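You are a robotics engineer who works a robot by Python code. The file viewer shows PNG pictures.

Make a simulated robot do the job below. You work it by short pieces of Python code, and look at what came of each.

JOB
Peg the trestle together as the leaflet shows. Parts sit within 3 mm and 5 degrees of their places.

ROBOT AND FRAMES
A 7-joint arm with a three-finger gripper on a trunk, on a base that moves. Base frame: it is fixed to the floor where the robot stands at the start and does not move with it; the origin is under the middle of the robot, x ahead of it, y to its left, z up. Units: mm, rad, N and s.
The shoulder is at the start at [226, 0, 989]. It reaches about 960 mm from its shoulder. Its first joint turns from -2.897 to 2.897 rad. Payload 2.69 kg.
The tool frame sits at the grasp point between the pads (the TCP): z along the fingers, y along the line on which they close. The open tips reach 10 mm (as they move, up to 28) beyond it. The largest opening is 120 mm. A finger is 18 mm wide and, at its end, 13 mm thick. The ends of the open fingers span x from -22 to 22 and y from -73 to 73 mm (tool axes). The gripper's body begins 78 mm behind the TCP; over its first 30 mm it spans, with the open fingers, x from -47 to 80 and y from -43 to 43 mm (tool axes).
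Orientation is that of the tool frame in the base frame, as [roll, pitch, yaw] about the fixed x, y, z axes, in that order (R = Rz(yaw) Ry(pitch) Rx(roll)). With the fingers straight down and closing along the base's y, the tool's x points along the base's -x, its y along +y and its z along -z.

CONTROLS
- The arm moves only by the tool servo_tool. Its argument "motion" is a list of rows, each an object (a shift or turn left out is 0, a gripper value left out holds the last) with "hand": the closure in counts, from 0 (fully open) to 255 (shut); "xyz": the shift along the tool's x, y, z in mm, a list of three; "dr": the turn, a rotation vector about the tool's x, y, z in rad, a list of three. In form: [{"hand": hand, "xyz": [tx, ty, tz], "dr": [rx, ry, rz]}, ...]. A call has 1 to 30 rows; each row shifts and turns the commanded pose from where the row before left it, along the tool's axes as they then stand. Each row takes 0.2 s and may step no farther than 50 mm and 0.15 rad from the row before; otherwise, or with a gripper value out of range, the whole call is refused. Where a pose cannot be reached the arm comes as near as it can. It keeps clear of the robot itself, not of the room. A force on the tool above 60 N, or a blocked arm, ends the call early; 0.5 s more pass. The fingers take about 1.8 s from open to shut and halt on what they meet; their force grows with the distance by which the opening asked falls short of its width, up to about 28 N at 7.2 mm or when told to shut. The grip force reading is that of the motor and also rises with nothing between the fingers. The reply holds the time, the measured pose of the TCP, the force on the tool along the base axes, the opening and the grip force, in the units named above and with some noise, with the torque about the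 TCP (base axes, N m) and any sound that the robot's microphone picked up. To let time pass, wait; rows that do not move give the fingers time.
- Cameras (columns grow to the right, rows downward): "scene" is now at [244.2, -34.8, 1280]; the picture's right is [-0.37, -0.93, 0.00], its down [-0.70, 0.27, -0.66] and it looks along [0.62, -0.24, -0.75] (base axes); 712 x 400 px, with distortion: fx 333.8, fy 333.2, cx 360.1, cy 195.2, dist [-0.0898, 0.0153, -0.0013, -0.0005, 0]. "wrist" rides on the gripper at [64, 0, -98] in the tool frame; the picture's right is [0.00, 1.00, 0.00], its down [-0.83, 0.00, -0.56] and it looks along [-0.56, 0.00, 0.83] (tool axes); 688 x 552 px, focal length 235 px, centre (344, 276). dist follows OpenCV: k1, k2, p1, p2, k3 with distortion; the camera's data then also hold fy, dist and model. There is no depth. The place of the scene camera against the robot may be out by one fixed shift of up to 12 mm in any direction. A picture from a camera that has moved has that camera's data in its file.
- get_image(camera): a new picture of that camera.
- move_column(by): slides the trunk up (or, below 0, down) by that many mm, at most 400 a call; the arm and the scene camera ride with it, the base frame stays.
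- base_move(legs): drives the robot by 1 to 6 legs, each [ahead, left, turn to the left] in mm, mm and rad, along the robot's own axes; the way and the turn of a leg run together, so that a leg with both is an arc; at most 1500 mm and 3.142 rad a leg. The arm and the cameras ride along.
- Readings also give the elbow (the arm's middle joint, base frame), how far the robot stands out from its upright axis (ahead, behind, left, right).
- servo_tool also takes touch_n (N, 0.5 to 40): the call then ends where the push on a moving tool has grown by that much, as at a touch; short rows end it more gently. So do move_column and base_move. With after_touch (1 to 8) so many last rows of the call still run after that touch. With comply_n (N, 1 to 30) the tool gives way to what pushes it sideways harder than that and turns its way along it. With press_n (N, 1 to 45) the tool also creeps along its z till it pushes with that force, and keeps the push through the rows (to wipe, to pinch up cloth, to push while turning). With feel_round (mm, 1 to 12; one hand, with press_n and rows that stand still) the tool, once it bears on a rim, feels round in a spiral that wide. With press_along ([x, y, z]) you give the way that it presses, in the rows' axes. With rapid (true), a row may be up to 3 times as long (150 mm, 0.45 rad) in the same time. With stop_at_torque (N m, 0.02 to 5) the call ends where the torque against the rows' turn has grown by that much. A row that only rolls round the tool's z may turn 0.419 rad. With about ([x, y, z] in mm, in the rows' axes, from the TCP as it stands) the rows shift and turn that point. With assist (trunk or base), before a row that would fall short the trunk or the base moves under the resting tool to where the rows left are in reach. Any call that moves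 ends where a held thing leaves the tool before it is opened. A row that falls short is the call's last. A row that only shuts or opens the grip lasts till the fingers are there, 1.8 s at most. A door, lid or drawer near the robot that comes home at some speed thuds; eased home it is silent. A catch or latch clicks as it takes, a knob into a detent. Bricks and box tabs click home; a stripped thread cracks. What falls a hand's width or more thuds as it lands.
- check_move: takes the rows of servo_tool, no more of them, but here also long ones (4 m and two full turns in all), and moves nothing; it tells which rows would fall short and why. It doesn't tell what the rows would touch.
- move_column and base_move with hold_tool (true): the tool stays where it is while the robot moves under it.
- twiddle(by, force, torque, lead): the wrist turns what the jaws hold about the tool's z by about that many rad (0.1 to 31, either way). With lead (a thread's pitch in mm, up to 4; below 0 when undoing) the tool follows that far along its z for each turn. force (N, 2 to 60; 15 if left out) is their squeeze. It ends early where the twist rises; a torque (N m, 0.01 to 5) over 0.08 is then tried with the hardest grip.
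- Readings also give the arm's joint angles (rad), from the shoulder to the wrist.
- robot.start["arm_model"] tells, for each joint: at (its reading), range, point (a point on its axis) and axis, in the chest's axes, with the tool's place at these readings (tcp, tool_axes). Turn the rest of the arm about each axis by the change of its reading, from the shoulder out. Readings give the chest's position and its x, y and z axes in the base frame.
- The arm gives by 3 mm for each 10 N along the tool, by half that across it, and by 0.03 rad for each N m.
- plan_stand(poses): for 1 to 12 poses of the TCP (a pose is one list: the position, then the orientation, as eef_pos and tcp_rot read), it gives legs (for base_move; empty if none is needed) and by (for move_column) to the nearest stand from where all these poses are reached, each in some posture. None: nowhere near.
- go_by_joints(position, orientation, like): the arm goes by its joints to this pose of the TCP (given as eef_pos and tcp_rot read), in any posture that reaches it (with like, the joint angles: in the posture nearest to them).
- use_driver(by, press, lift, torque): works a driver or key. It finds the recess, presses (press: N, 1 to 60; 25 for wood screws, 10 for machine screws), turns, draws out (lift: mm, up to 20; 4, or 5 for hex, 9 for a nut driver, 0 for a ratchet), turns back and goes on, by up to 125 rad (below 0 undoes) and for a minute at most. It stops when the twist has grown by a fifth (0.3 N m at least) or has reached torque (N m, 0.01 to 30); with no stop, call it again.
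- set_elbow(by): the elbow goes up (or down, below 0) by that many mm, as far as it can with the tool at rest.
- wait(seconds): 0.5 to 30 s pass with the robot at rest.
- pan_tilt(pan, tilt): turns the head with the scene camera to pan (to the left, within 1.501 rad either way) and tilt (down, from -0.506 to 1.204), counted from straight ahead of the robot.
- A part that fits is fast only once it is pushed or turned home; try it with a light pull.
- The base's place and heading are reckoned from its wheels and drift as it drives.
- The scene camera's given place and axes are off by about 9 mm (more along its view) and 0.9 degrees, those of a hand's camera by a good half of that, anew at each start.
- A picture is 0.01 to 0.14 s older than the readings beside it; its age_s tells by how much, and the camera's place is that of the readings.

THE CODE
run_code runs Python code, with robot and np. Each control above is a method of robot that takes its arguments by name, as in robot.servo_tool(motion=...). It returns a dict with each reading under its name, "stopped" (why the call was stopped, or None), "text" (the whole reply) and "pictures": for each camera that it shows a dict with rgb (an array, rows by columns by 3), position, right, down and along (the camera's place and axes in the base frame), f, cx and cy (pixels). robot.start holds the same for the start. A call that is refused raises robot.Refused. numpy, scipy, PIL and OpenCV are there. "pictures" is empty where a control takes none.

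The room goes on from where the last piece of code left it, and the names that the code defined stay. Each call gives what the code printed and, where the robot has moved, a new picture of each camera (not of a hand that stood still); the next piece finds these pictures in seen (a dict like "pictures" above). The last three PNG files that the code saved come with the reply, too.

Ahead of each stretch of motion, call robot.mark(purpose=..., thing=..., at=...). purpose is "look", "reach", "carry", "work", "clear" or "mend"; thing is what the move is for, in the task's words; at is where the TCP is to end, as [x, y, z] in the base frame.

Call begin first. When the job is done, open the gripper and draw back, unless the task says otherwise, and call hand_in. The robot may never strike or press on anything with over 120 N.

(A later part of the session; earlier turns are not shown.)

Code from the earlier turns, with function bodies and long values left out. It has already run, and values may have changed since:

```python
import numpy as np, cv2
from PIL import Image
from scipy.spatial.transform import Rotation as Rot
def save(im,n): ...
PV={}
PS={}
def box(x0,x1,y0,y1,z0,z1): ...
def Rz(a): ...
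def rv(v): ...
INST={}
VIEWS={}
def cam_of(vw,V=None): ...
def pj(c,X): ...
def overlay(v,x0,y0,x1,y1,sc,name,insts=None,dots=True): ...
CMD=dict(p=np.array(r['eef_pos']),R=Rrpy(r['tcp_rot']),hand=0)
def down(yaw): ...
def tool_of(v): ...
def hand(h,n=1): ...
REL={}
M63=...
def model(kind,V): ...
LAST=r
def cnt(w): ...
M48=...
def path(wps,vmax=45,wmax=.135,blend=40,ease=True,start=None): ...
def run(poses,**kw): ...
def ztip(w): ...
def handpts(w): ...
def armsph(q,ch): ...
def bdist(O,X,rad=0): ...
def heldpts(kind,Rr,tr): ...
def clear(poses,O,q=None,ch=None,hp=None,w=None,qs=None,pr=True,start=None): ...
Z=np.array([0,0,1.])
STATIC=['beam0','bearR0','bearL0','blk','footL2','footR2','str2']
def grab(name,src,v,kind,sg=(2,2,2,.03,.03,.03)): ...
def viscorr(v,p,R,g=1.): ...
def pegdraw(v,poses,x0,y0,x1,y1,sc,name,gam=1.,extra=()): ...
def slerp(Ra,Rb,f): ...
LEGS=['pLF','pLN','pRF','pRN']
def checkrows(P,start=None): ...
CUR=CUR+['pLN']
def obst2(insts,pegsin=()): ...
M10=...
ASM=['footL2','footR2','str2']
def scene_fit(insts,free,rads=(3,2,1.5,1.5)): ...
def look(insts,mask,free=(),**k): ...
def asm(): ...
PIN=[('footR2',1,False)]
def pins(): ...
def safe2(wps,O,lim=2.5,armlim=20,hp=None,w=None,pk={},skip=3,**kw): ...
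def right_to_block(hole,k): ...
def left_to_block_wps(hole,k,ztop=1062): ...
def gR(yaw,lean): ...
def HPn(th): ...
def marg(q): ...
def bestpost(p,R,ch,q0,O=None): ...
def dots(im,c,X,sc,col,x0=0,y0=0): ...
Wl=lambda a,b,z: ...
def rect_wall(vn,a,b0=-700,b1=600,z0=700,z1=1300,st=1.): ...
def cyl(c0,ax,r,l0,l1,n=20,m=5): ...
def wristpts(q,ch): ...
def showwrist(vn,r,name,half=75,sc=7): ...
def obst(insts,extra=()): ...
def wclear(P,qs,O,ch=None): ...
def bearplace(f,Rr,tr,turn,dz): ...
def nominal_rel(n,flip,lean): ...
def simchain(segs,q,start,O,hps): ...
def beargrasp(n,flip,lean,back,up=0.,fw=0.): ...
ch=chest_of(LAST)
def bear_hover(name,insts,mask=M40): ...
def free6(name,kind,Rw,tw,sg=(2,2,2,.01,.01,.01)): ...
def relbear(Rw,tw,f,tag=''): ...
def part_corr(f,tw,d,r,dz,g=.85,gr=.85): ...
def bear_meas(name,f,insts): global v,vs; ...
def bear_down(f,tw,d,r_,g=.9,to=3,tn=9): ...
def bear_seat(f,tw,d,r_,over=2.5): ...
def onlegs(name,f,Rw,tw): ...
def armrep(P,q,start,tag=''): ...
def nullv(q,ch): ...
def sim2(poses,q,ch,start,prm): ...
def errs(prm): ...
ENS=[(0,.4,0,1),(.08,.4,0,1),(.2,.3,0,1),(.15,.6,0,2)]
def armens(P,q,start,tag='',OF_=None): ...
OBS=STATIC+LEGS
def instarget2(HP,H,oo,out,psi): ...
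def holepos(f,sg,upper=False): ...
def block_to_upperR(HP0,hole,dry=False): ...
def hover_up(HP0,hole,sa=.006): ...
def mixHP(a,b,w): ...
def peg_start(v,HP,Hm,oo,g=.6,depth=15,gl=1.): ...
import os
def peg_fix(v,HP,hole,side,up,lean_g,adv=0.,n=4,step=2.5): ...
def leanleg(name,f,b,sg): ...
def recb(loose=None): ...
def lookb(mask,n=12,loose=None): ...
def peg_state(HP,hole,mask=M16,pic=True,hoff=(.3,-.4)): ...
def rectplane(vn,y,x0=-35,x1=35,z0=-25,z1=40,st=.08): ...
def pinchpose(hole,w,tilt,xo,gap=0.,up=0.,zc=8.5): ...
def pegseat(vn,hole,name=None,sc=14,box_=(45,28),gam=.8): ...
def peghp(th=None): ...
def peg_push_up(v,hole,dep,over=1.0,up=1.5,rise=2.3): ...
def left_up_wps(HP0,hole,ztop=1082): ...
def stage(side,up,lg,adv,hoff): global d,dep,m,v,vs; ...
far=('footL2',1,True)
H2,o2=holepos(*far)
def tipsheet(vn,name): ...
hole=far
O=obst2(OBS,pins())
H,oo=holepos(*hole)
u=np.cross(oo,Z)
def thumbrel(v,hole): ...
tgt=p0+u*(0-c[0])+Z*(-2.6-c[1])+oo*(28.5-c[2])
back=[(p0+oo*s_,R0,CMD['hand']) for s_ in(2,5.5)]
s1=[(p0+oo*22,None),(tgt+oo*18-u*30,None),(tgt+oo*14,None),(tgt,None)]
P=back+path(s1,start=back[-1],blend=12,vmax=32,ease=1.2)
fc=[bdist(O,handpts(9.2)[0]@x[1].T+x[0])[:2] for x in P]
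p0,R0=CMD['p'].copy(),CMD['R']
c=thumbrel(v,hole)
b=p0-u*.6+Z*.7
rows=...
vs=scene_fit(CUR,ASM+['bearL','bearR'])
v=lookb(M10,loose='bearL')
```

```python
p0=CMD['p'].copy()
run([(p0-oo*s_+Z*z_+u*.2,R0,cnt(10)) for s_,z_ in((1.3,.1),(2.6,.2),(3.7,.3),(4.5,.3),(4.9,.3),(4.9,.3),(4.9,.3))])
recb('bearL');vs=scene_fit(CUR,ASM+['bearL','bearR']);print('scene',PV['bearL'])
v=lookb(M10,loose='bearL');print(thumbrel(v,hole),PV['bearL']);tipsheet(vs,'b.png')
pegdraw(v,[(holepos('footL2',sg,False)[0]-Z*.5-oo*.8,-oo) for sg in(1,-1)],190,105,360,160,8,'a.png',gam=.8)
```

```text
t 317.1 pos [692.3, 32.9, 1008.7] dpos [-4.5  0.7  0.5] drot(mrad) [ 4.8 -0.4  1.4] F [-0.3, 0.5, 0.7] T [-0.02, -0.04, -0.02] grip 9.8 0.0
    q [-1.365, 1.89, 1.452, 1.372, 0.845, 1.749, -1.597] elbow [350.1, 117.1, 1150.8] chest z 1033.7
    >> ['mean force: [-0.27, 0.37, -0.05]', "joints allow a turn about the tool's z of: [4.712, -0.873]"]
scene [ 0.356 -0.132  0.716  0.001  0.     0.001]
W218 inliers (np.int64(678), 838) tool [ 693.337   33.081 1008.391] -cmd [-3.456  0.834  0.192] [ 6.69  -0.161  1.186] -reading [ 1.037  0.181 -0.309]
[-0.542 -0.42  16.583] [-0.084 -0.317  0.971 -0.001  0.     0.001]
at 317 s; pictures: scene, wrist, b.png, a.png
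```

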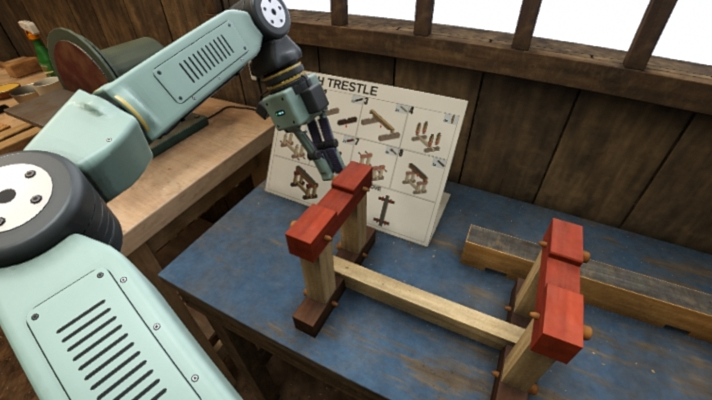

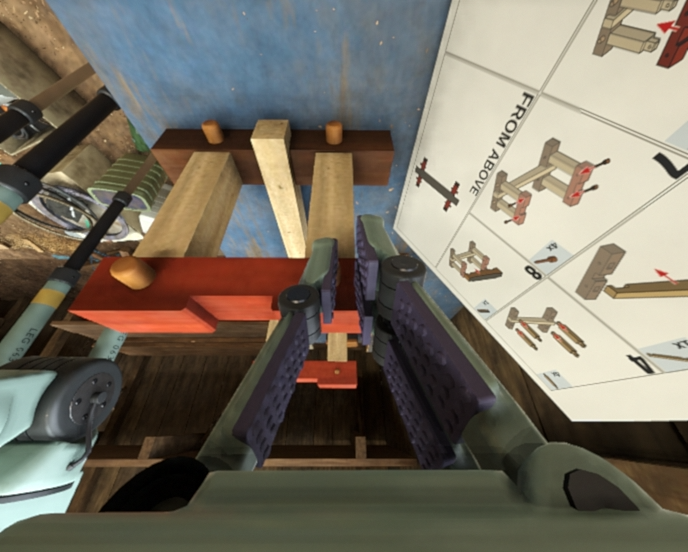

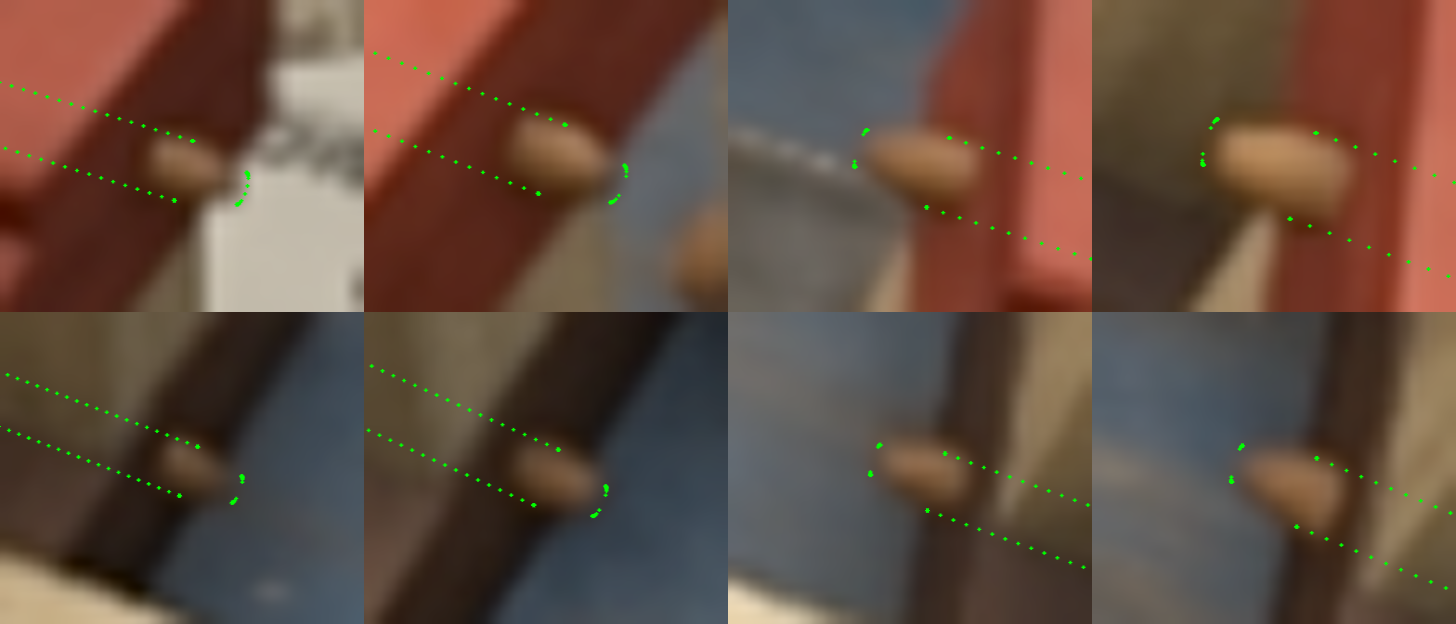

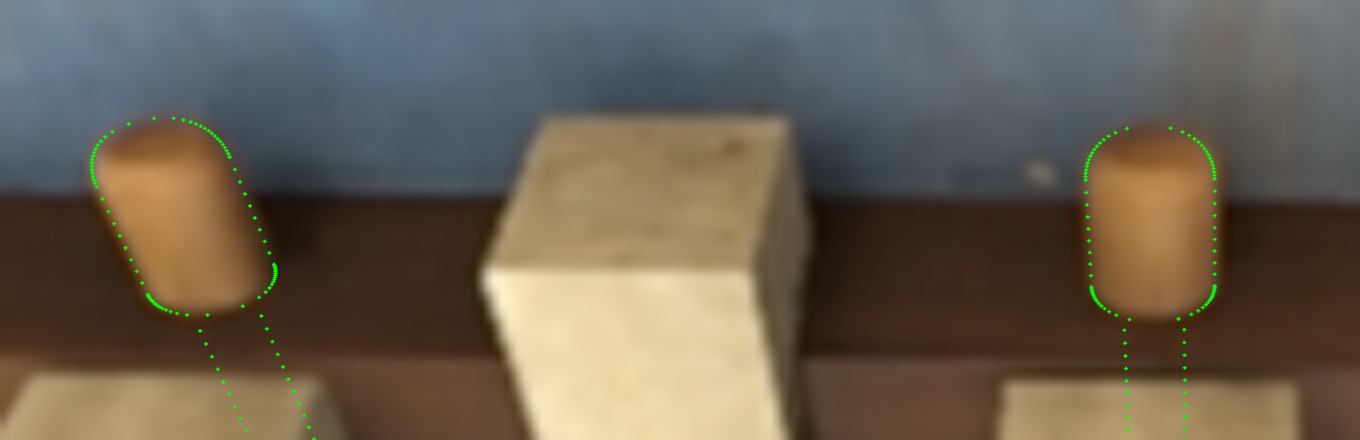

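```python
PIN.append(far);O=obst2(OBS,pins());OF=[x for x in O if x[0] in LEGS+['bearL','bearR','pegin']]
print(PV['beam'],PV['beam0'],INST['beam0'][1](PV),PV['D'],PV['ch'],model('beam',PV)[1])
def beamgrasp(flip,tilt,up=0.,depth=44):
    Rw,tw=INST['beam0'][1](PV);R=down(PV['beam0'][2]+np.pi*flip)@rv(np.array([0,tilt,0]))
    return tw+Z*(PV['beam'][2]-depth/2+up)-R[:,2]*(ztip(50)-depth/2),R
def beamtarget(dz):
    (RL,tL),(RR,tR)=INST['bearL'][1](PV),INST['bearR'][1](PV);d=tL-tR;c=(tL+tR)/2;c[2]=SEATZ+dz
    return Rz(np.arctan2(d[1],d[0])),c
SEATZ=987.3
p0,R0=CMD['p'],CMD['R'];q=np.array(LAST['joint angles'])
for flip,tilt in((1,0),(1,.2),(1,-.2),(0,0),(0,.2),(0,-.2)):
    pg,Rg=beamgrasp(flip,tilt);ph,Rh=beamgrasp(flip,tilt,up=58);Rw,tw=INST['beam0'][1](PV);Rr_,tr_=Rg.T@Rw,Rg.T@(tw-pg)
    s1=[(p0+oo*22+Z*8,None),(p0+oo*12+Z*68,slerp(R0,Rh,.1),cnt(30)),([735,-200,1065],slerp(R0,Rh,.6),cnt(66)),(ph+[8,10,110],Rh),(ph,Rh),(pg,Rg)]
    P=path(s1,blend=55,vmax=49,wmax=.147);print(flip,tilt,Rg[:,2].round(2));qs=armens(P,q,(p0,R0),'  reach');qs=sim2(P,q,ch,(p0,R0),ENS[1]);_,res=clear(P[2:],O,qs=qs[2:],pr=False);print('    ',res['fing'],res['body'],qs[-1][0].round(2))
    Rt,tt=beamtarget(32);Rp=Rt@Rr_.T;pp=tt-Rp@tr_
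    s3=[(pg+[6,0,60],None),(pg+[6,0,pp[2]-pg[2]+10],None),(pp+Z*12,Rp),(pp,Rp),(pp-Z*32,Rp)]
    P3=path(s3,blend=35,vmax=49,wmax=.147,start=(pg,Rg,255));qs3=armens(P3,qs[-1][0],(pg,Rg),'  carry');print('    ',qs3[-1][0].round(2),bestpost(pp+Z*12,Rp,ch,qs3[-1][0]))
```

```text
[459.362  50.387  63.22   40.424  11.714] [ 743.004 -453.927    1.489] (array([[ 0.082, -0.997,  0.   ],
       [ 0.997,  0.082,  0.   ],
       [ 0.   ,  0.   ,  1.   ]]), array([ 743.004, -453.927,  798.89 ])) [319.982] [1.767] [[[-229.681  -25.194   11.714]
  [ 229.681   25.194   63.22 ]]

 [[-139.779  -25.194    0.   ]
  [ 139.779   25.194   63.22 ]]

 [[-229.681  -25.194    0.   ]
  [-180.203   25.194   63.22 ]]

 [[ 180.203  -25.194    0.   ]
  [ 229.681   25.194   63.22 ]]]
1 0 [ 0.  0. -1.]
  reach 20 45@19 end z1162 jl0.00 ik0.000 | 30@19 end z1106 jl0.09 ik0.000 | 24@19 end z1089 jl0.15 ik0.000 | 27@19 end z1096 jl0.12 ik0.000
     (7.8, 'beam0', 13) (48.7, 'bearR', 12) [-0.34  1.78  1.66  1.58  1.36  1.48 -2.71]
  carry 17 41@0 end z1154 jl0.10 ik0.000 | 41@0 end z1167 jl0.09 ik0.000 | 41@0 end z1176 jl0.12 ik0.000 | 41@0 end z1173 jl0.12 ik0.000
     [-1.25  1.92  1.09  2.07  1.02  1.79 -2.43] (8, np.float64(0.15), 'j6', [-1.24, 1.98, 1.02, 1.98, 0.96, 1.85, -2.41], [379.0, 85.0, 1193.0])
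1 0.2 [ 0.02  0.2  -0.98]
  reach 20 47@19 end z1153 jl0.00 ik0.000 | 33@19 end z1117 jl0.04 ik0.000 | 31@19 end z1113 jl0.13 ik0.000 | 32@19 end z1115 jl0.09 ik0.000
     (7.8, 'beam0', 13) (50.4, 'beam0', 17) [-0.21  1.82  1.74  1.5   1.38  1.61 -2.74]
  carry 17 44@0 end z1190 jl0.03 ik0.000 | 44@0 end z1195 jl0.05 ik0.000 | 44@0 end z1200 jl0.05 ik0.000 | 44@0 end z1200 jl0.05 ik0.000
     [-1.18  2.01  1.13  2.1   1.09  1.86 -2.5 ] (4, np.float64(0.08), 'j6', [-1.18, 2.06, 1.06, 2.01, 1.03, 1.92, -2.46], [392.0, 63.0, 1218.0])
1 -0.2 [-0.02 -0.2  -0.98]
  reach 20 41@19 end z1168 jl0.00 ik0.000 | 16@19 end z1097 jl0.13 ik0.000 | 5@19 end z1082 jl0.16 ik0.000 | 3@19 end z1079 jl0.15 ik0.000
     (7.8, 'beam0', 13) (33.1, 'bearR', 14) [-0.45  1.75  1.63  1.65  1.3   1.32 -2.65]
  carry 17 22@0 end z1131 jl0.14 ik0.000 | 22@0 end z1137 jl0.16 ik0.000 | 22@0 end z1149 jl0.19 ik0.000 | 21@0 end z1141 jl0.17 ik0.000
     [-1.31  1.83  1.07  2.04  0.95  1.73 -2.37] (12, np.float64(0.23), 'j2', [-1.32, 1.93, 1.03, 1.95, 0.86, 1.75, -2.34], [357.0, 102.0, 1178.0])
0 0 [ 0.  0. -1.]
  reach 30 11@29 end z1052 jl0.00 ik0.000 | 22@29 end z1084 jl0.04 ik0.000 | 23@29 end z1087 jl0.06 ik0.000 | 22@29 end z1084 jl0.04 ik0.000
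     (7.8, 'beam0', 23) (48.7, 'bearR', 22) [-0.34  1.71  1.59  1.58  1.43  1.55  0.42]
  carry 17 33@0 end z1127 jl0.03 ik0.000 | 33@0 end z1165 jl0.08 ik0.000 | 33@0 end z1176 jl0.12 ik0.000 | 33@0 end z1172 jl0.10 ik0.000
     [-1.25  1.92  1.09  2.07  1.02  1.79  0.71] (8, np.float64(0.15), 'j6', [-1.24, 1.98, 1.02, 1.98, 0.96, 1.86, 0.73], [379.0, 85.0, 1192.0])
0 0.2 [-0.02 -0.2  -0.98]
  reach 30 -8@29 end z1026 jl0.07 ik0.000 | -9@29 end z1053 jl0.08 ik0.000 | -8@29 end z1057 jl0.10 ik0.000 | -9@29 end z1053 jl0.08 ik0.000
     (7.8, 'beam0', 23) (33.1, 'bearR', 24) [-0.45  1.62  1.51  1.65  1.43  1.45  0.46]
  carry 17 -5@0 end z1083 jl0.06 ik0.000 | -5@0 end z1134 jl0.14 ik0.000 | -5@0 end z1149 jl0.19 ik0.000 | -5@0 end z1140 jl0.15 ik0.000
     [-1.3   1.82  1.07  2.04  0.95  1.74  0.76] (12, np.float64(0.24), 'j2', [-1.31, 1.93, 1.03, 1.95, 0.86, 1.76, 0.8], [358.0, 102.0, 1176.0])
0 -0.2 [ 0.02  0.2  -0.98]
  reach 30 27@29 end z1100 jl0.00 ik0.000 | 30@29 end z1109 jl0.00 ik0.000 | 31@29 end z1111 jl0.00 ik0.000 | 30@29 end z1110 jl0.00 ik0.000
     (7.8, 'beam0', 23) (43.8, 'beam0', 27) [-0.21  1.8   1.71  1.5   1.41  1.64  0.39]
  carry 17 41@0 end z1178 jl0.03 ik0.000 | 41@0 end z1195 jl0.04 ik0.000 | 41@0 end z1200 jl0.05 ik0.000 | 41@0 end z1199 jl0.05 ik0.000
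     [-1.18  2.01  1.13  2.1   1.09  1.86  0.64] (4, np.float64(0.08), 'j6', [-1.17, 2.06, 1.06, 2.01, 1.03, 1.92, 0.68], [393.0, 64.0, 1217.0])
at 317 s; pictures: none, as the robot has not moved
```

```python
tilt=.13;pg,Rg=beamgrasp(1,tilt);ph,Rh=beamgrasp(1,tilt,up=58)
back=[(p0+oo*s_,R0,cnt(10)) for s_ in(2,5.5)]
s1=[(p0+oo*22+Z*8,None),(p0+oo*12+Z*68,slerp(R0,Rh,.15),cnt(30)),([735,-200,1068],slerp(R0,Rh,.7),cnt(65)),(ph+[10,6,115],Rh),(ph+[1.5,0,0],Rh)]
P=back+path(s1,start=back[-1],blend=55,vmax=49,wmax=.147,ease=1.5);qs=armens(P,q,(p0,R0));checkrows(P)
fc=[bdist(O,handpts(120*(1-x[2]/255))[0]@x[1].T+x[0])[0] for x in P];print(fc);_,res=clear(P[4:],O,qs=qs[4:]);assert min(fc[4:])>10 and res['body'][0]>25
robot.mark(purpose='reach',thing='top beam',at=pg.round().tolist())
run(P)
PS['beam0'][0][:]=PV['beam0'];PS['beam0'][1][:]=[1,1,.005];recb();v=look(CUR,M63,free=['beam0']);print(PV['beam0']);overlay(v,0,0,688,552,2,'a.png')
```

```text
22 92@21 end z1179 jl0.00 ik0.000 | 77@21 end z1138 jl0.05 ik0.000 | 74@21 end z1130 jl0.13 ik0.000 | 76@21 end z1135 jl0.09 ik0.000
   check: every row is in reach
[1.0, 4.5, 12.5, 25.2, 43.0, 37.1, 35.7, 55.7, 93.2, 94.0, 91.8, 48.4, 20.2, 25.8, 44.3, 68.5, 73.3, 40.5, 25.9, 19.5, 16.7, 15.4]
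  n 18 {'fing': (15.4, 'beam0', 17), 'body': (58.0, 'bearR', 17), 'arm': (75.8, 'bearR', 17), 'jl': (0.09, 'j2', 4), 'ikerr': (-0.0, '', 0)} maxdq 0.14 
     q [-0.254  1.862  1.621  1.488  1.331  1.665 -2.71 ] elbow [ 588. -158. 1135.]
t 321.8 pos [743.0, -453.9, 902.1] dpos [-1.4  0.7 -1.4] drot(mrad) [ 4.9 -1.   3.1] F [0.3, -0.5, 0.7] T [0.0, 0.0, 0.03] grip 64.8 0.1
    q [-0.255, 1.892, 1.658, 1.497, 1.299, 1.634, -2.71] elbow [585.9, -158.6, 1143.9] chest z 1033.2
    >> ["joints allow a turn about the tool's z of: [5.76, -0.349]"]
W219 inliers (np.int64(320), 510) tool [ 742.973 -453.234  900.862] -cmd [-1.473  1.395 -2.642] [5.94  1.102 4.517] -reading [-0.027  0.666 -1.238]
[ 743.051 -454.932    1.489]
at 322 s; pictures: scene, wrist, a.png
```

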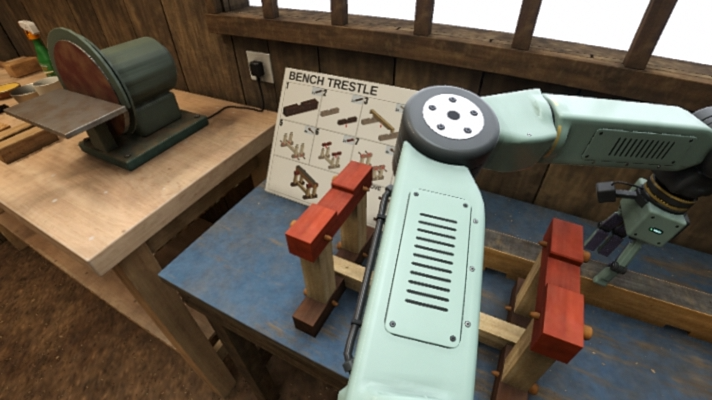

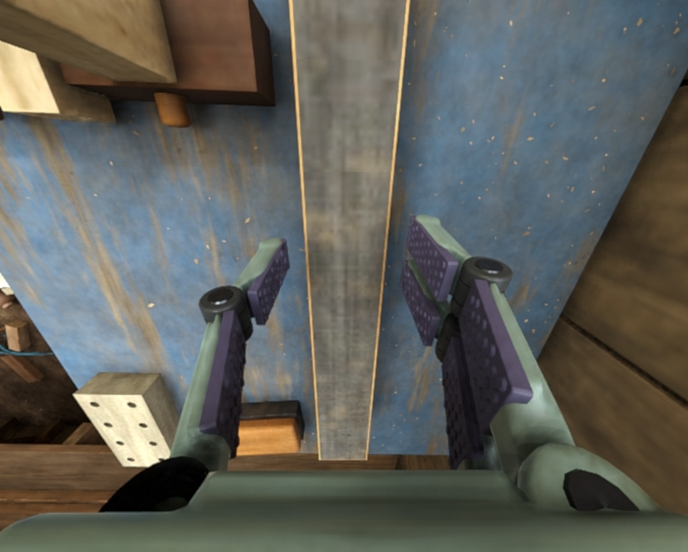

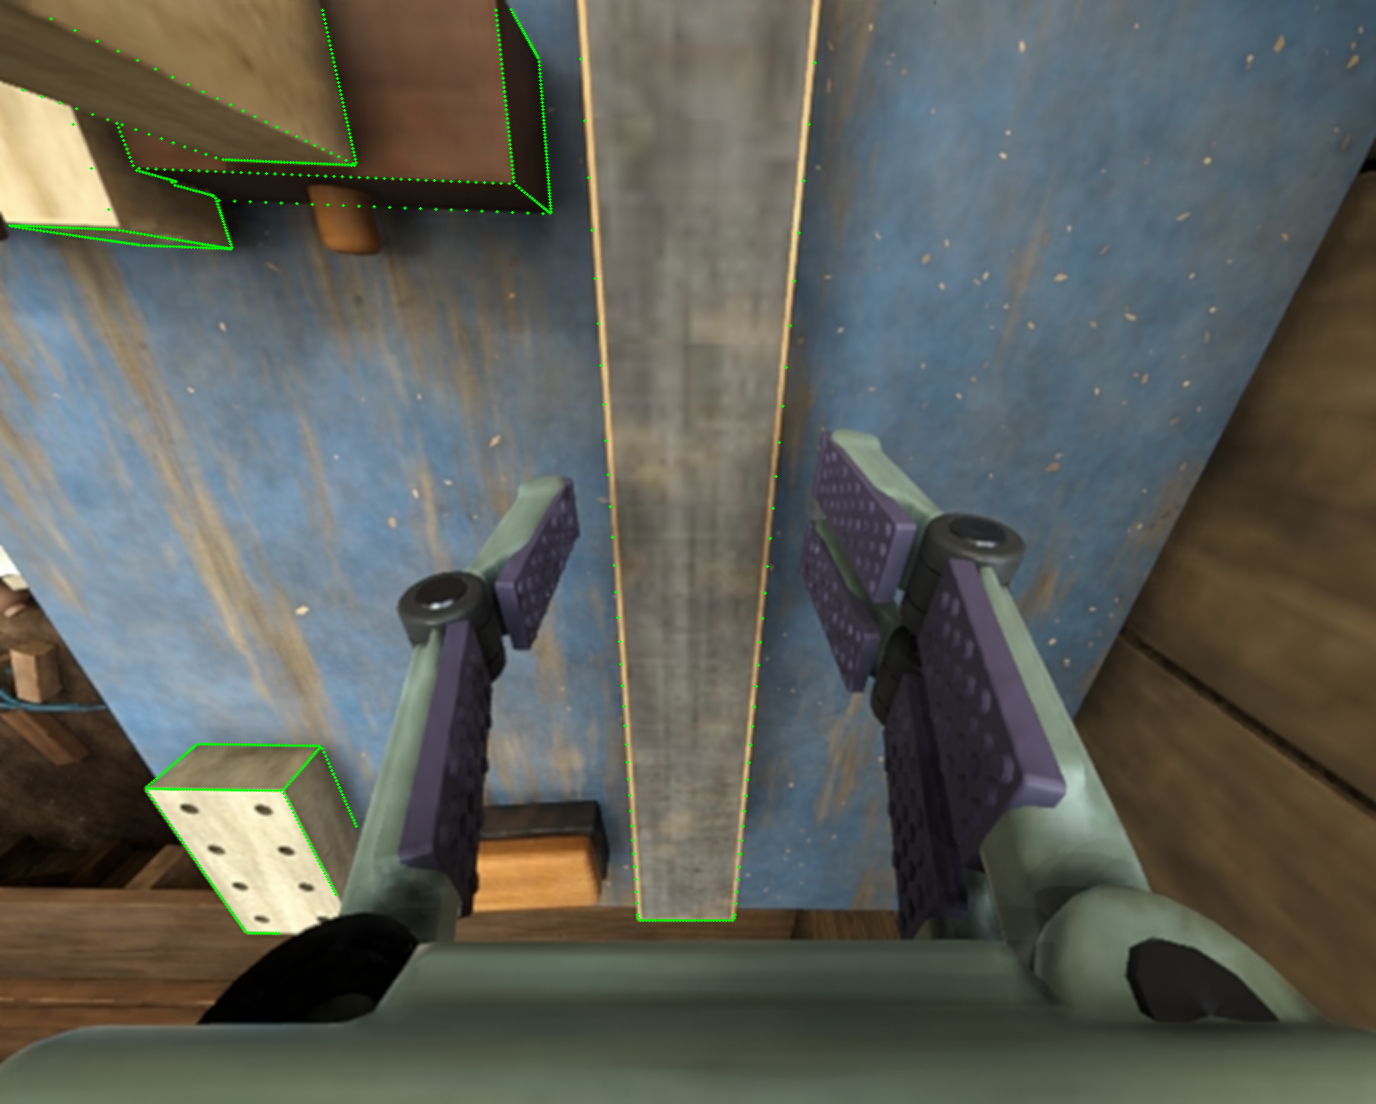

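```python
PV['beam0'][:]=[743.0,-454.1,1.489];pg,Rg=beamgrasp(1,tilt);pc,Rc=viscorr(v,pg,Rg,.75)
P=path([(pc,Rc)],vmax=24,ease=1.5);qs=armens(P,LAST['joint angles'],(CMD['p'],CMD['R']));clear(P,O,qs=qs)
run(P)
v=look(CUR,M63);t,R=tool_of(v);print('off in tool',R.T@(pg-t),Rot.from_matrix(R.T@Rg).as_rotvec()*1000)
```

```text
arm error [-1.473  1.395 -2.642] [5.94  1.102 4.517]
 6 35@5 end z1118 jl0.27 ik0.000 | 33@5 end z1111 jl0.27 ik0.000 | 35@5 end z1118 jl0.27 ik0.000 | 33@5 end z1112 jl0.27 ik0.000
  n 6 {'fing': (5.9, 'beam0', 1), 'body': (56.8, 'beam0', 5), 'arm': (32.1, 'bearR', 5), 'jl': (0.27, 'j7', 3), 'ikerr': (-0.0, '', 0)} maxdq 0.03 
     q [-0.253  1.802  1.695  1.524  1.384  1.576 -2.731] elbow [ 594. -157. 1112.]
t 323.2 pos [741.8, -456.4, 845.8] dpos [-2.2 -0.6 -1.7] drot(mrad) [ 3.2 -1.6  7.1] F [0.3, 0.7, 0.6] T [0.02, -0.02, 0.02] grip 64.8 0.0
    q [-0.253, 1.826, 1.723, 1.532, 1.36, 1.552, -2.738] elbow [590.2, -158.8, 1120.9] chest z 1033.2
    >> ["joints allow a turn about the tool's z of: [5.76, -0.349]"]
W220 inliers (np.int64(208), 294) tool [ 742.459 -455.292  846.251] -cmd [-1.588  0.558 -1.234] [ 6.391 -0.34   5.799] -reading [0.659 1.108 0.451]
off in tool [0.422 0.442 0.811] [ 0.686 -2.028  2.518]
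at 323 s; pictures: scene, wrist
```

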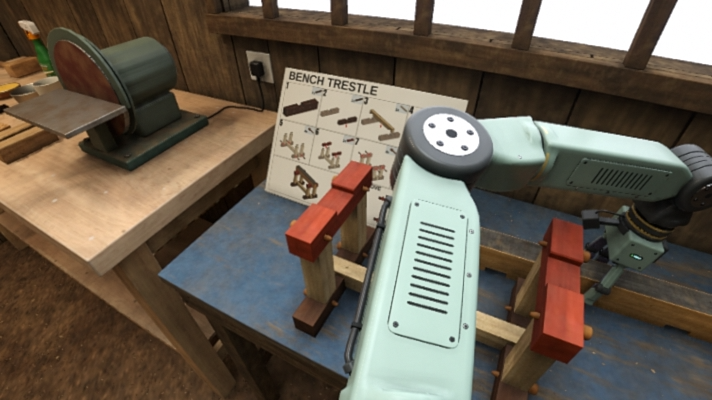

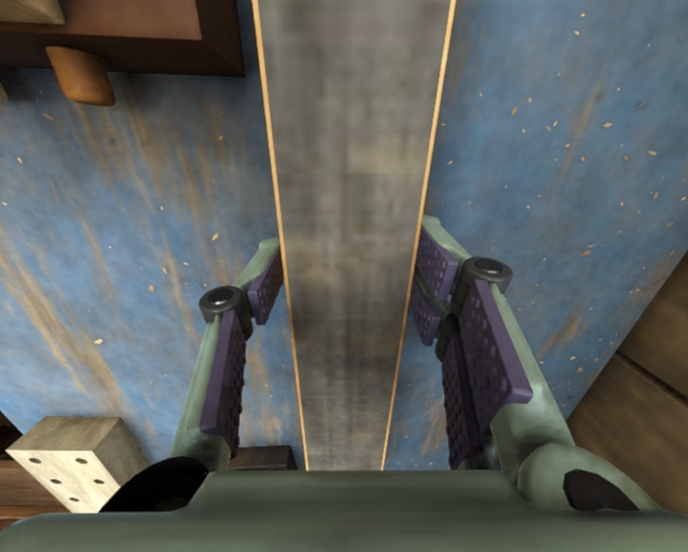

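```python
hand(255);print(LAST['grip_width'],CMD['hand'])
v=look([x for x in CUR if x!='beam0'],M48)
Rr,tr=grab('beamh','beam0',v,'beam',sg=(1.,2,1,.01,.005,.02))
t,R=tool_of(v);print('world',Rot.from_matrix(Rz(-PV['beam0'][2])@R@Rr).as_rotvec()*1000,t+R@tr-INST['beam0'][1](PV)[1])
STATIC.remove('beam0');OBS=STATIC+LEGS;CUR.remove('beam0');O=obst2(OBS,pins())
for b in('bearL','bearR'): PV[b][2]=1.3;PV[b][3]=0;PV[b][4]=0
Rt,tt=beamtarget(22+10);Rp=Rt@Rr.T;pp=tt-Rp@tr+[2,0,2];p_,R_=CMD['p'],CMD['R'];zt_=pp[2]+16
s3=[(p_+[3,0,45],None),([p_[0]+5,p_[1],zt_-10],None),([p_[0]-35,p_[1]+65,zt_],slerp(R_,Rp,.3)),(pp+[6,-12,14],Rp),(pp,Rp)]
pk=dict(blend=40,vmax=42,wmax=.14,ease=1.2);P=path(s3,**pk);hp=heldpts('beam',Rr,tr);qs=armens(P,LAST['joint angles'],(p_,R_));checkrows(P)
print([bdist(O,hp@x[1].T+x[0])[:2] for x in P])
def beamarm(P,qs): return [bdist([('b',x[1]@Rr,x[0]+x[1]@tr,box(-230,230,-25,25,0,64))],armsph(q_,ch)[:-5,:3],armsph(q_,ch)[:-5,3])[0] for x,(q_,e_) in zip(P,qs)]
for prm in ENS[:3]: print(min(beamarm(P,sim2(P,LAST['joint angles'],ch,(p_,R_),prm))))
```

```text
t 324.4 pos [741.6, -456.7, 845.8] dpos [-2.4 -0.9 -1.7] drot(mrad) [ 4.1 -3.7 -0.2] F [2.1, -2.4, -0.3] T [-0.05, 0.1, -0.01] grip 50.1 27.5
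    q [-0.255, 1.826, 1.723, 1.534, 1.361, 1.55, -2.737] elbow [590.2, -158.8, 1120.9] chest z 1033.2
    >> ['mean force: [0.77, -1.0, 0.07]', "joints allow a turn about the tool's z of: [5.76, -0.349]"]
50.1 255
W221 inliers (np.int64(196), 262) tool [ 742.492 -455.838  846.539] -cmd [-1.555  0.012 -0.946] [ 7.495 -1.352  0.659] -reading [0.892 0.862 0.739]
beamh in hand [-4.525  0.405 47.122] 
 [[ 0.991 -0.     0.131]
 [-0.    -1.     0.002]
 [ 0.131 -0.002 -0.991]]
world [ 0.484 -1.065 -2.095] [ 0.078 -0.008  0.24 ]
 18 46@0 end z1197 jl0.03 ik0.000 | 46@0 end z1200 jl0.05 ik0.000 | 47@0 end z1207 jl0.07 ik0.000 | 46@0 end z1206 jl0.07 ik0.000
   check: every row is in reach
[(12.7, 'table'), (28.1, 'footR2'), (51.2, 'footR2'), (54.3, 'bearR'), (54.7, 'bearR'), (53.9, 'bearR'), (46.3, 'bearR'), (32.5, 'bearR'), (28.4, 'bearR'), (28.2, 'bearR'), (27.9, 'bearR'), (27.2, 'bearL'), (27.1, 'bearL'), (26.1, 'bearL'), (19.9, 'bearL'), (15.7, 'bearL'), (13.7, 'bearR'), (12.8, 'bearR')]
133.8
119.1
114.2
at 324 s; pictures: scene, wrist
```

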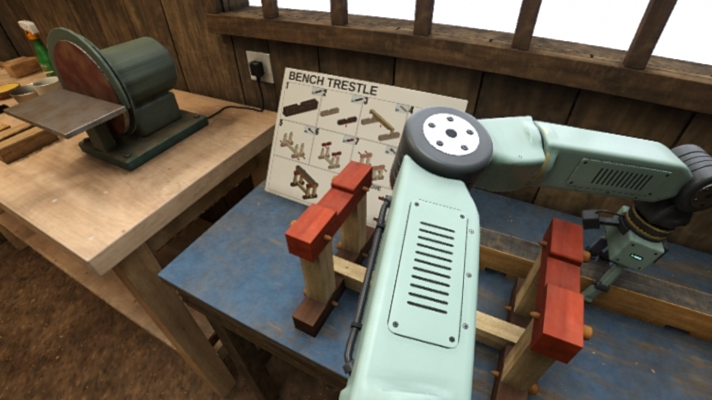

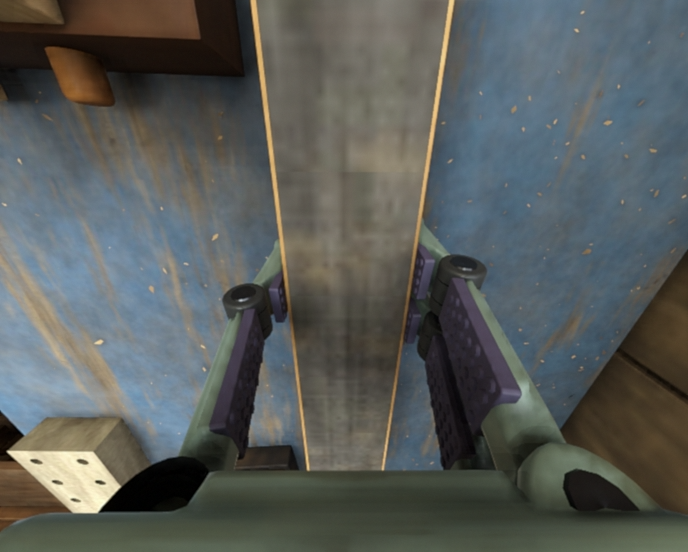

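```python
robot.mark(purpose='carry',thing='top beam',at=(pp-Z*34).round().tolist())
safe2([(p_+[3,0,45],None),([p_[0]+5,p_[1],zt_-30],None),([p_[0]-2,p_[1]+10,zt_-4],None)],O,hp=hp,w=50,pk=dict(blend=25,vmax=42,ease=5.),skip=1)
def beam_meas(free_asm=True,sg=(2.5,2.5,1.5,.004,.008,.008)):
    global v,vs
    PS['beamh'][0][:]=PV['beamh'];PS['beamh'][1][:]=[.05,1,.5,.01,.01,.01];recb()
    v=look(CUR+['beamh'],M48,free=['beamh'],n=10);t,R=tool_of(v);Rr,tr=REL['beamh'](PV);Rw,tw=R@Rr,t+R@tr;print('in hand',tr,Rr[:,0])
    def rel(Rw,tw,tag):
        Rt,tt=beamtarget(0);d=Rt.T@(tw-tt);r=Rot.from_matrix(Rt.T@Rw).as_rotvec();print(tag,'along(+y), across(-x), up',d.round(2),'roll,pitch,yaw',(1000*r).round(1));return d,r
    a=rel(Rw,tw,'wrist');free6('beamW','beam',Rw,tw,sg);recb();vs=scene_fit(CUR+['beamW'],ASM+['beamW','bearL','bearR']);b=rel(*INST['beamW'][1](PV),'scene');asm();print(PV['bearL'],PV['bearR'])
    return tw,a,b
tw,a,b=beam_meas();print(LAST['contact_force'],LAST['ft_torque']);overlay(vs,250,0,712,400,3,'a.png')
```

```text
n 8 {'fing': (54.8, 'table', 0), 'body': (60.3, 'bearR', 0), 'arm': (65.0, 'bearR', 0), 'held': (28.0, 'footR2', 0), 'jl': (0.06, 'j2', 6), 'ikerr': (-0.0, '', 0)} maxdq 0.08 
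     q [-0.215  2.108  1.507  1.24   1.144  1.896 -2.565] elbow [ 553. -180. 1219.]
t 326.8 pos [740.7, -446.2, 1076.6] dpos [-1.3 -0.4 -4. ] drot(mrad) [ 4.2 -1.7  0.1] F [-1.3, 0.4, -9.3] T [-0.02, 0.02, -0.03] grip 50.1 27.2
    q [-0.22, 2.105, 1.508, 1.253, 1.147, 1.892, -2.576] elbow [552.8, -180.9, 1218.6] chest z 1033.9
    >> ["joints allow a turn about the tool's z of: [5.585, -0.349]"]
W222 inliers (np.int64(423), 602) tool [ 741.36  -446.237 1077.422] -cmd [-0.687 -0.387 -3.186] [ 4.046 -2.027  2.694] -reading [ 0.66  -0.037  0.822]
in hand [-4.525  0.398 46.961] [ 0.991 -0.     0.133]
wrist along(+y), across(-x), up [-253.77 -169.57   42.97] roll,pitch,yaw [-0.8  3.7 23.3]
scene along(+y), across(-x), up [-254.05 -169.33   43.04] roll,pitch,yaw [-3.8  2.7 21.8]
frame: ('footL2', [617.109, -14.837, -0.105]) ('footR2', [583.322, -333.192, -0.104]) ('str2', [600.208, -174.029, 1.465])
[-0.028 -0.419  1.27   0.001  0.     0.002] [-0.048  0.125  1.302  0.    -0.    -0.005]
[-1.3, 0.4, -9.3] [-0.02, 0.02, -0.03]
at 327 s; pictures: scene, wrist, a.png
```

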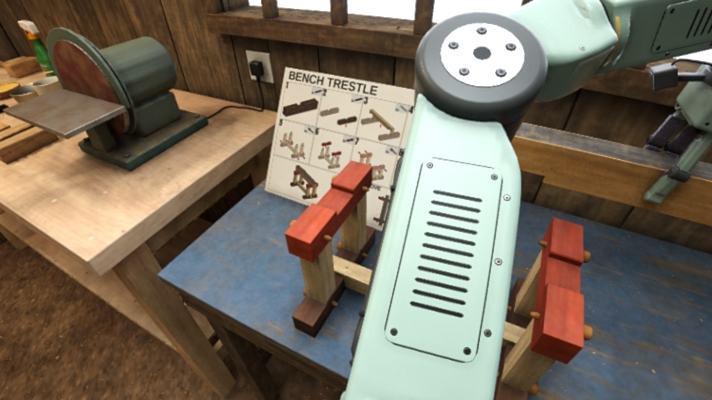

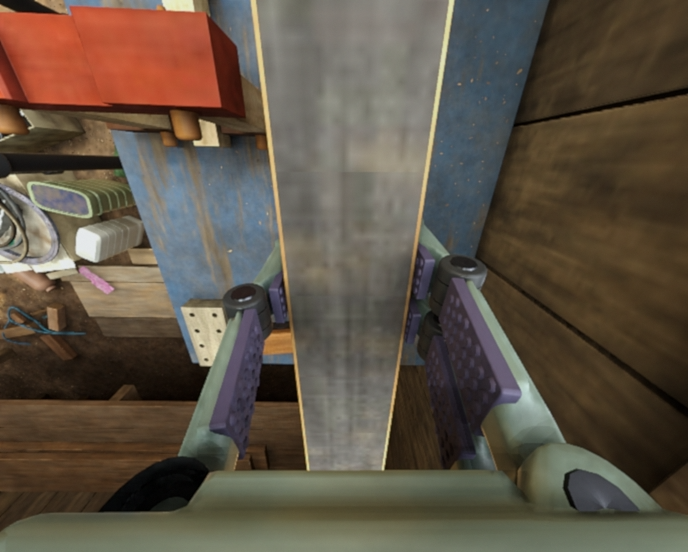

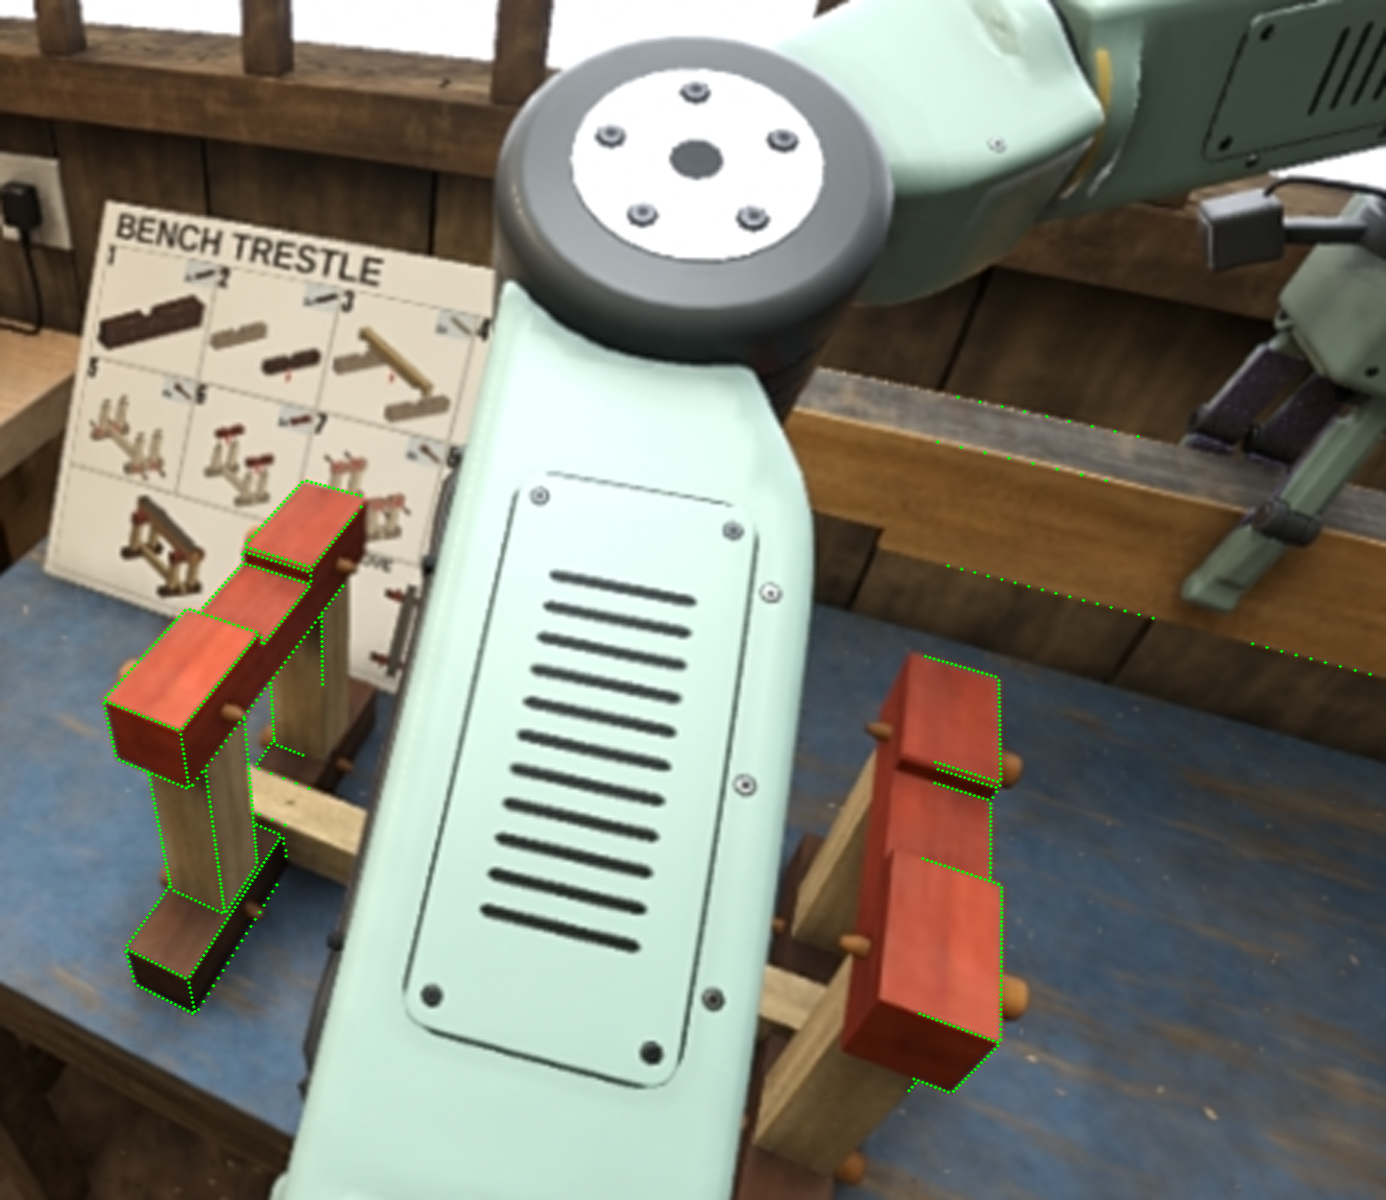

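```python
Rr,tr=REL['beamh'](PV);hp=heldpts('beam',Rr,tr)
for b_ in('bearL','bearR'): PV[b_][2]=1.3
Rt,tt=beamtarget(31);Rp=Rt@Rr.T;pp=tt-Rp@tr+[2,0,2.8];Rp=rv(np.array([-.004,.001,-.002]))@Rp;p_,R_=CMD['p'],CMD['R']
s3=[([p_[0]-30,p_[1]+60,zt_],slerp(R_,Rp,.3)),(pp+[6,-12,13],Rp),(pp,Rp)]
pk=dict(blend=40,vmax=40,wmax=.14,ease=1.1);P=path(s3,**pk);qs=armens(P,LAST['joint angles'],(p_,R_));checkrows(P)
robot.mark(purpose='carry',thing='top beam',at=(pp-Z*34).round().tolist())
safe2(s3,O,hp=hp,w=50,pk=pk,skip=0,lim=8)
tw,a,b=beam_meas();overlay(vs,250,100,712,400,3,'a.png');overlay(v,0,0,688,552,2,'b.png')
```

```text
13 129@0 end z1196 jl0.03 ik0.000 | 121@6 end z1200 jl0.06 ik0.000 | 117@5 end z1207 jl0.07 ik0.000 | 121@5 end z1205 jl0.06 ik0.000
   check: every row is in reach
  n 13 {'fing': (47.1, 'bearR', 3), 'body': (145.8, 'bearR', 5), 'arm': (128.5, 'bearR', 0), 'held': (12.0, 'bearL', 12), 'jl': (0.03, 'j2', 2), 'ikerr': (-0.0, '', 0)} maxdq 0.13 
     q [-1.18   1.991  1.047  2.017  1.035  1.91  -2.466] elbow [ 395.   74. 1197.]
t 329.8 pos [600.1, -177.5, 1066.7] dpos [-1.4 -1.6 -1.5] drot(mrad) [5.9 3.6 4.7] F [0.1, 0.4, -9.8] T [-0.05, 0.05, -0.03] grip 50.1 27.4
    q [-1.175, 1.983, 1.044, 2.021, 1.037, 1.922, -2.482] elbow [398.5, 72.6, 1195.1] chest z 1034.0
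    >> ["joints allow a turn about the tool's z of: [5.411, -0.524]"]
W224 inliers (np.int64(164), 203) tool [ 600.567 -176.601 1066.497] -cmd [-0.911 -0.738 -1.747] [6.649 4.184 3.944] -reading [ 0.467  0.899 -0.203]
in hand [-4.525  0.42  46.999] [ 0.991 -0.     0.131]
wrist along(+y), across(-x), up [-0.52 -0.92 32.02] roll,pitch,yaw [ 5.6 -3.8  1.8]
scene along(+y), across(-x), up [-0.83 -1.27 32.3 ] roll,pitch,yaw [ 0.7 -2.4  1.6]
frame: ('footL2', [617.117, -14.427, -0.105]) ('footR2', [583.105, -333.055, -0.104]) ('str2', [600.105, -173.749, 1.465])
[-0.005 -0.458  1.27   0.001 -0.     0.002] [-0.015  0.3    1.267 -0.    -0.    -0.005]
at 330 s; pictures: scene, wrist, a.png, b.png
```

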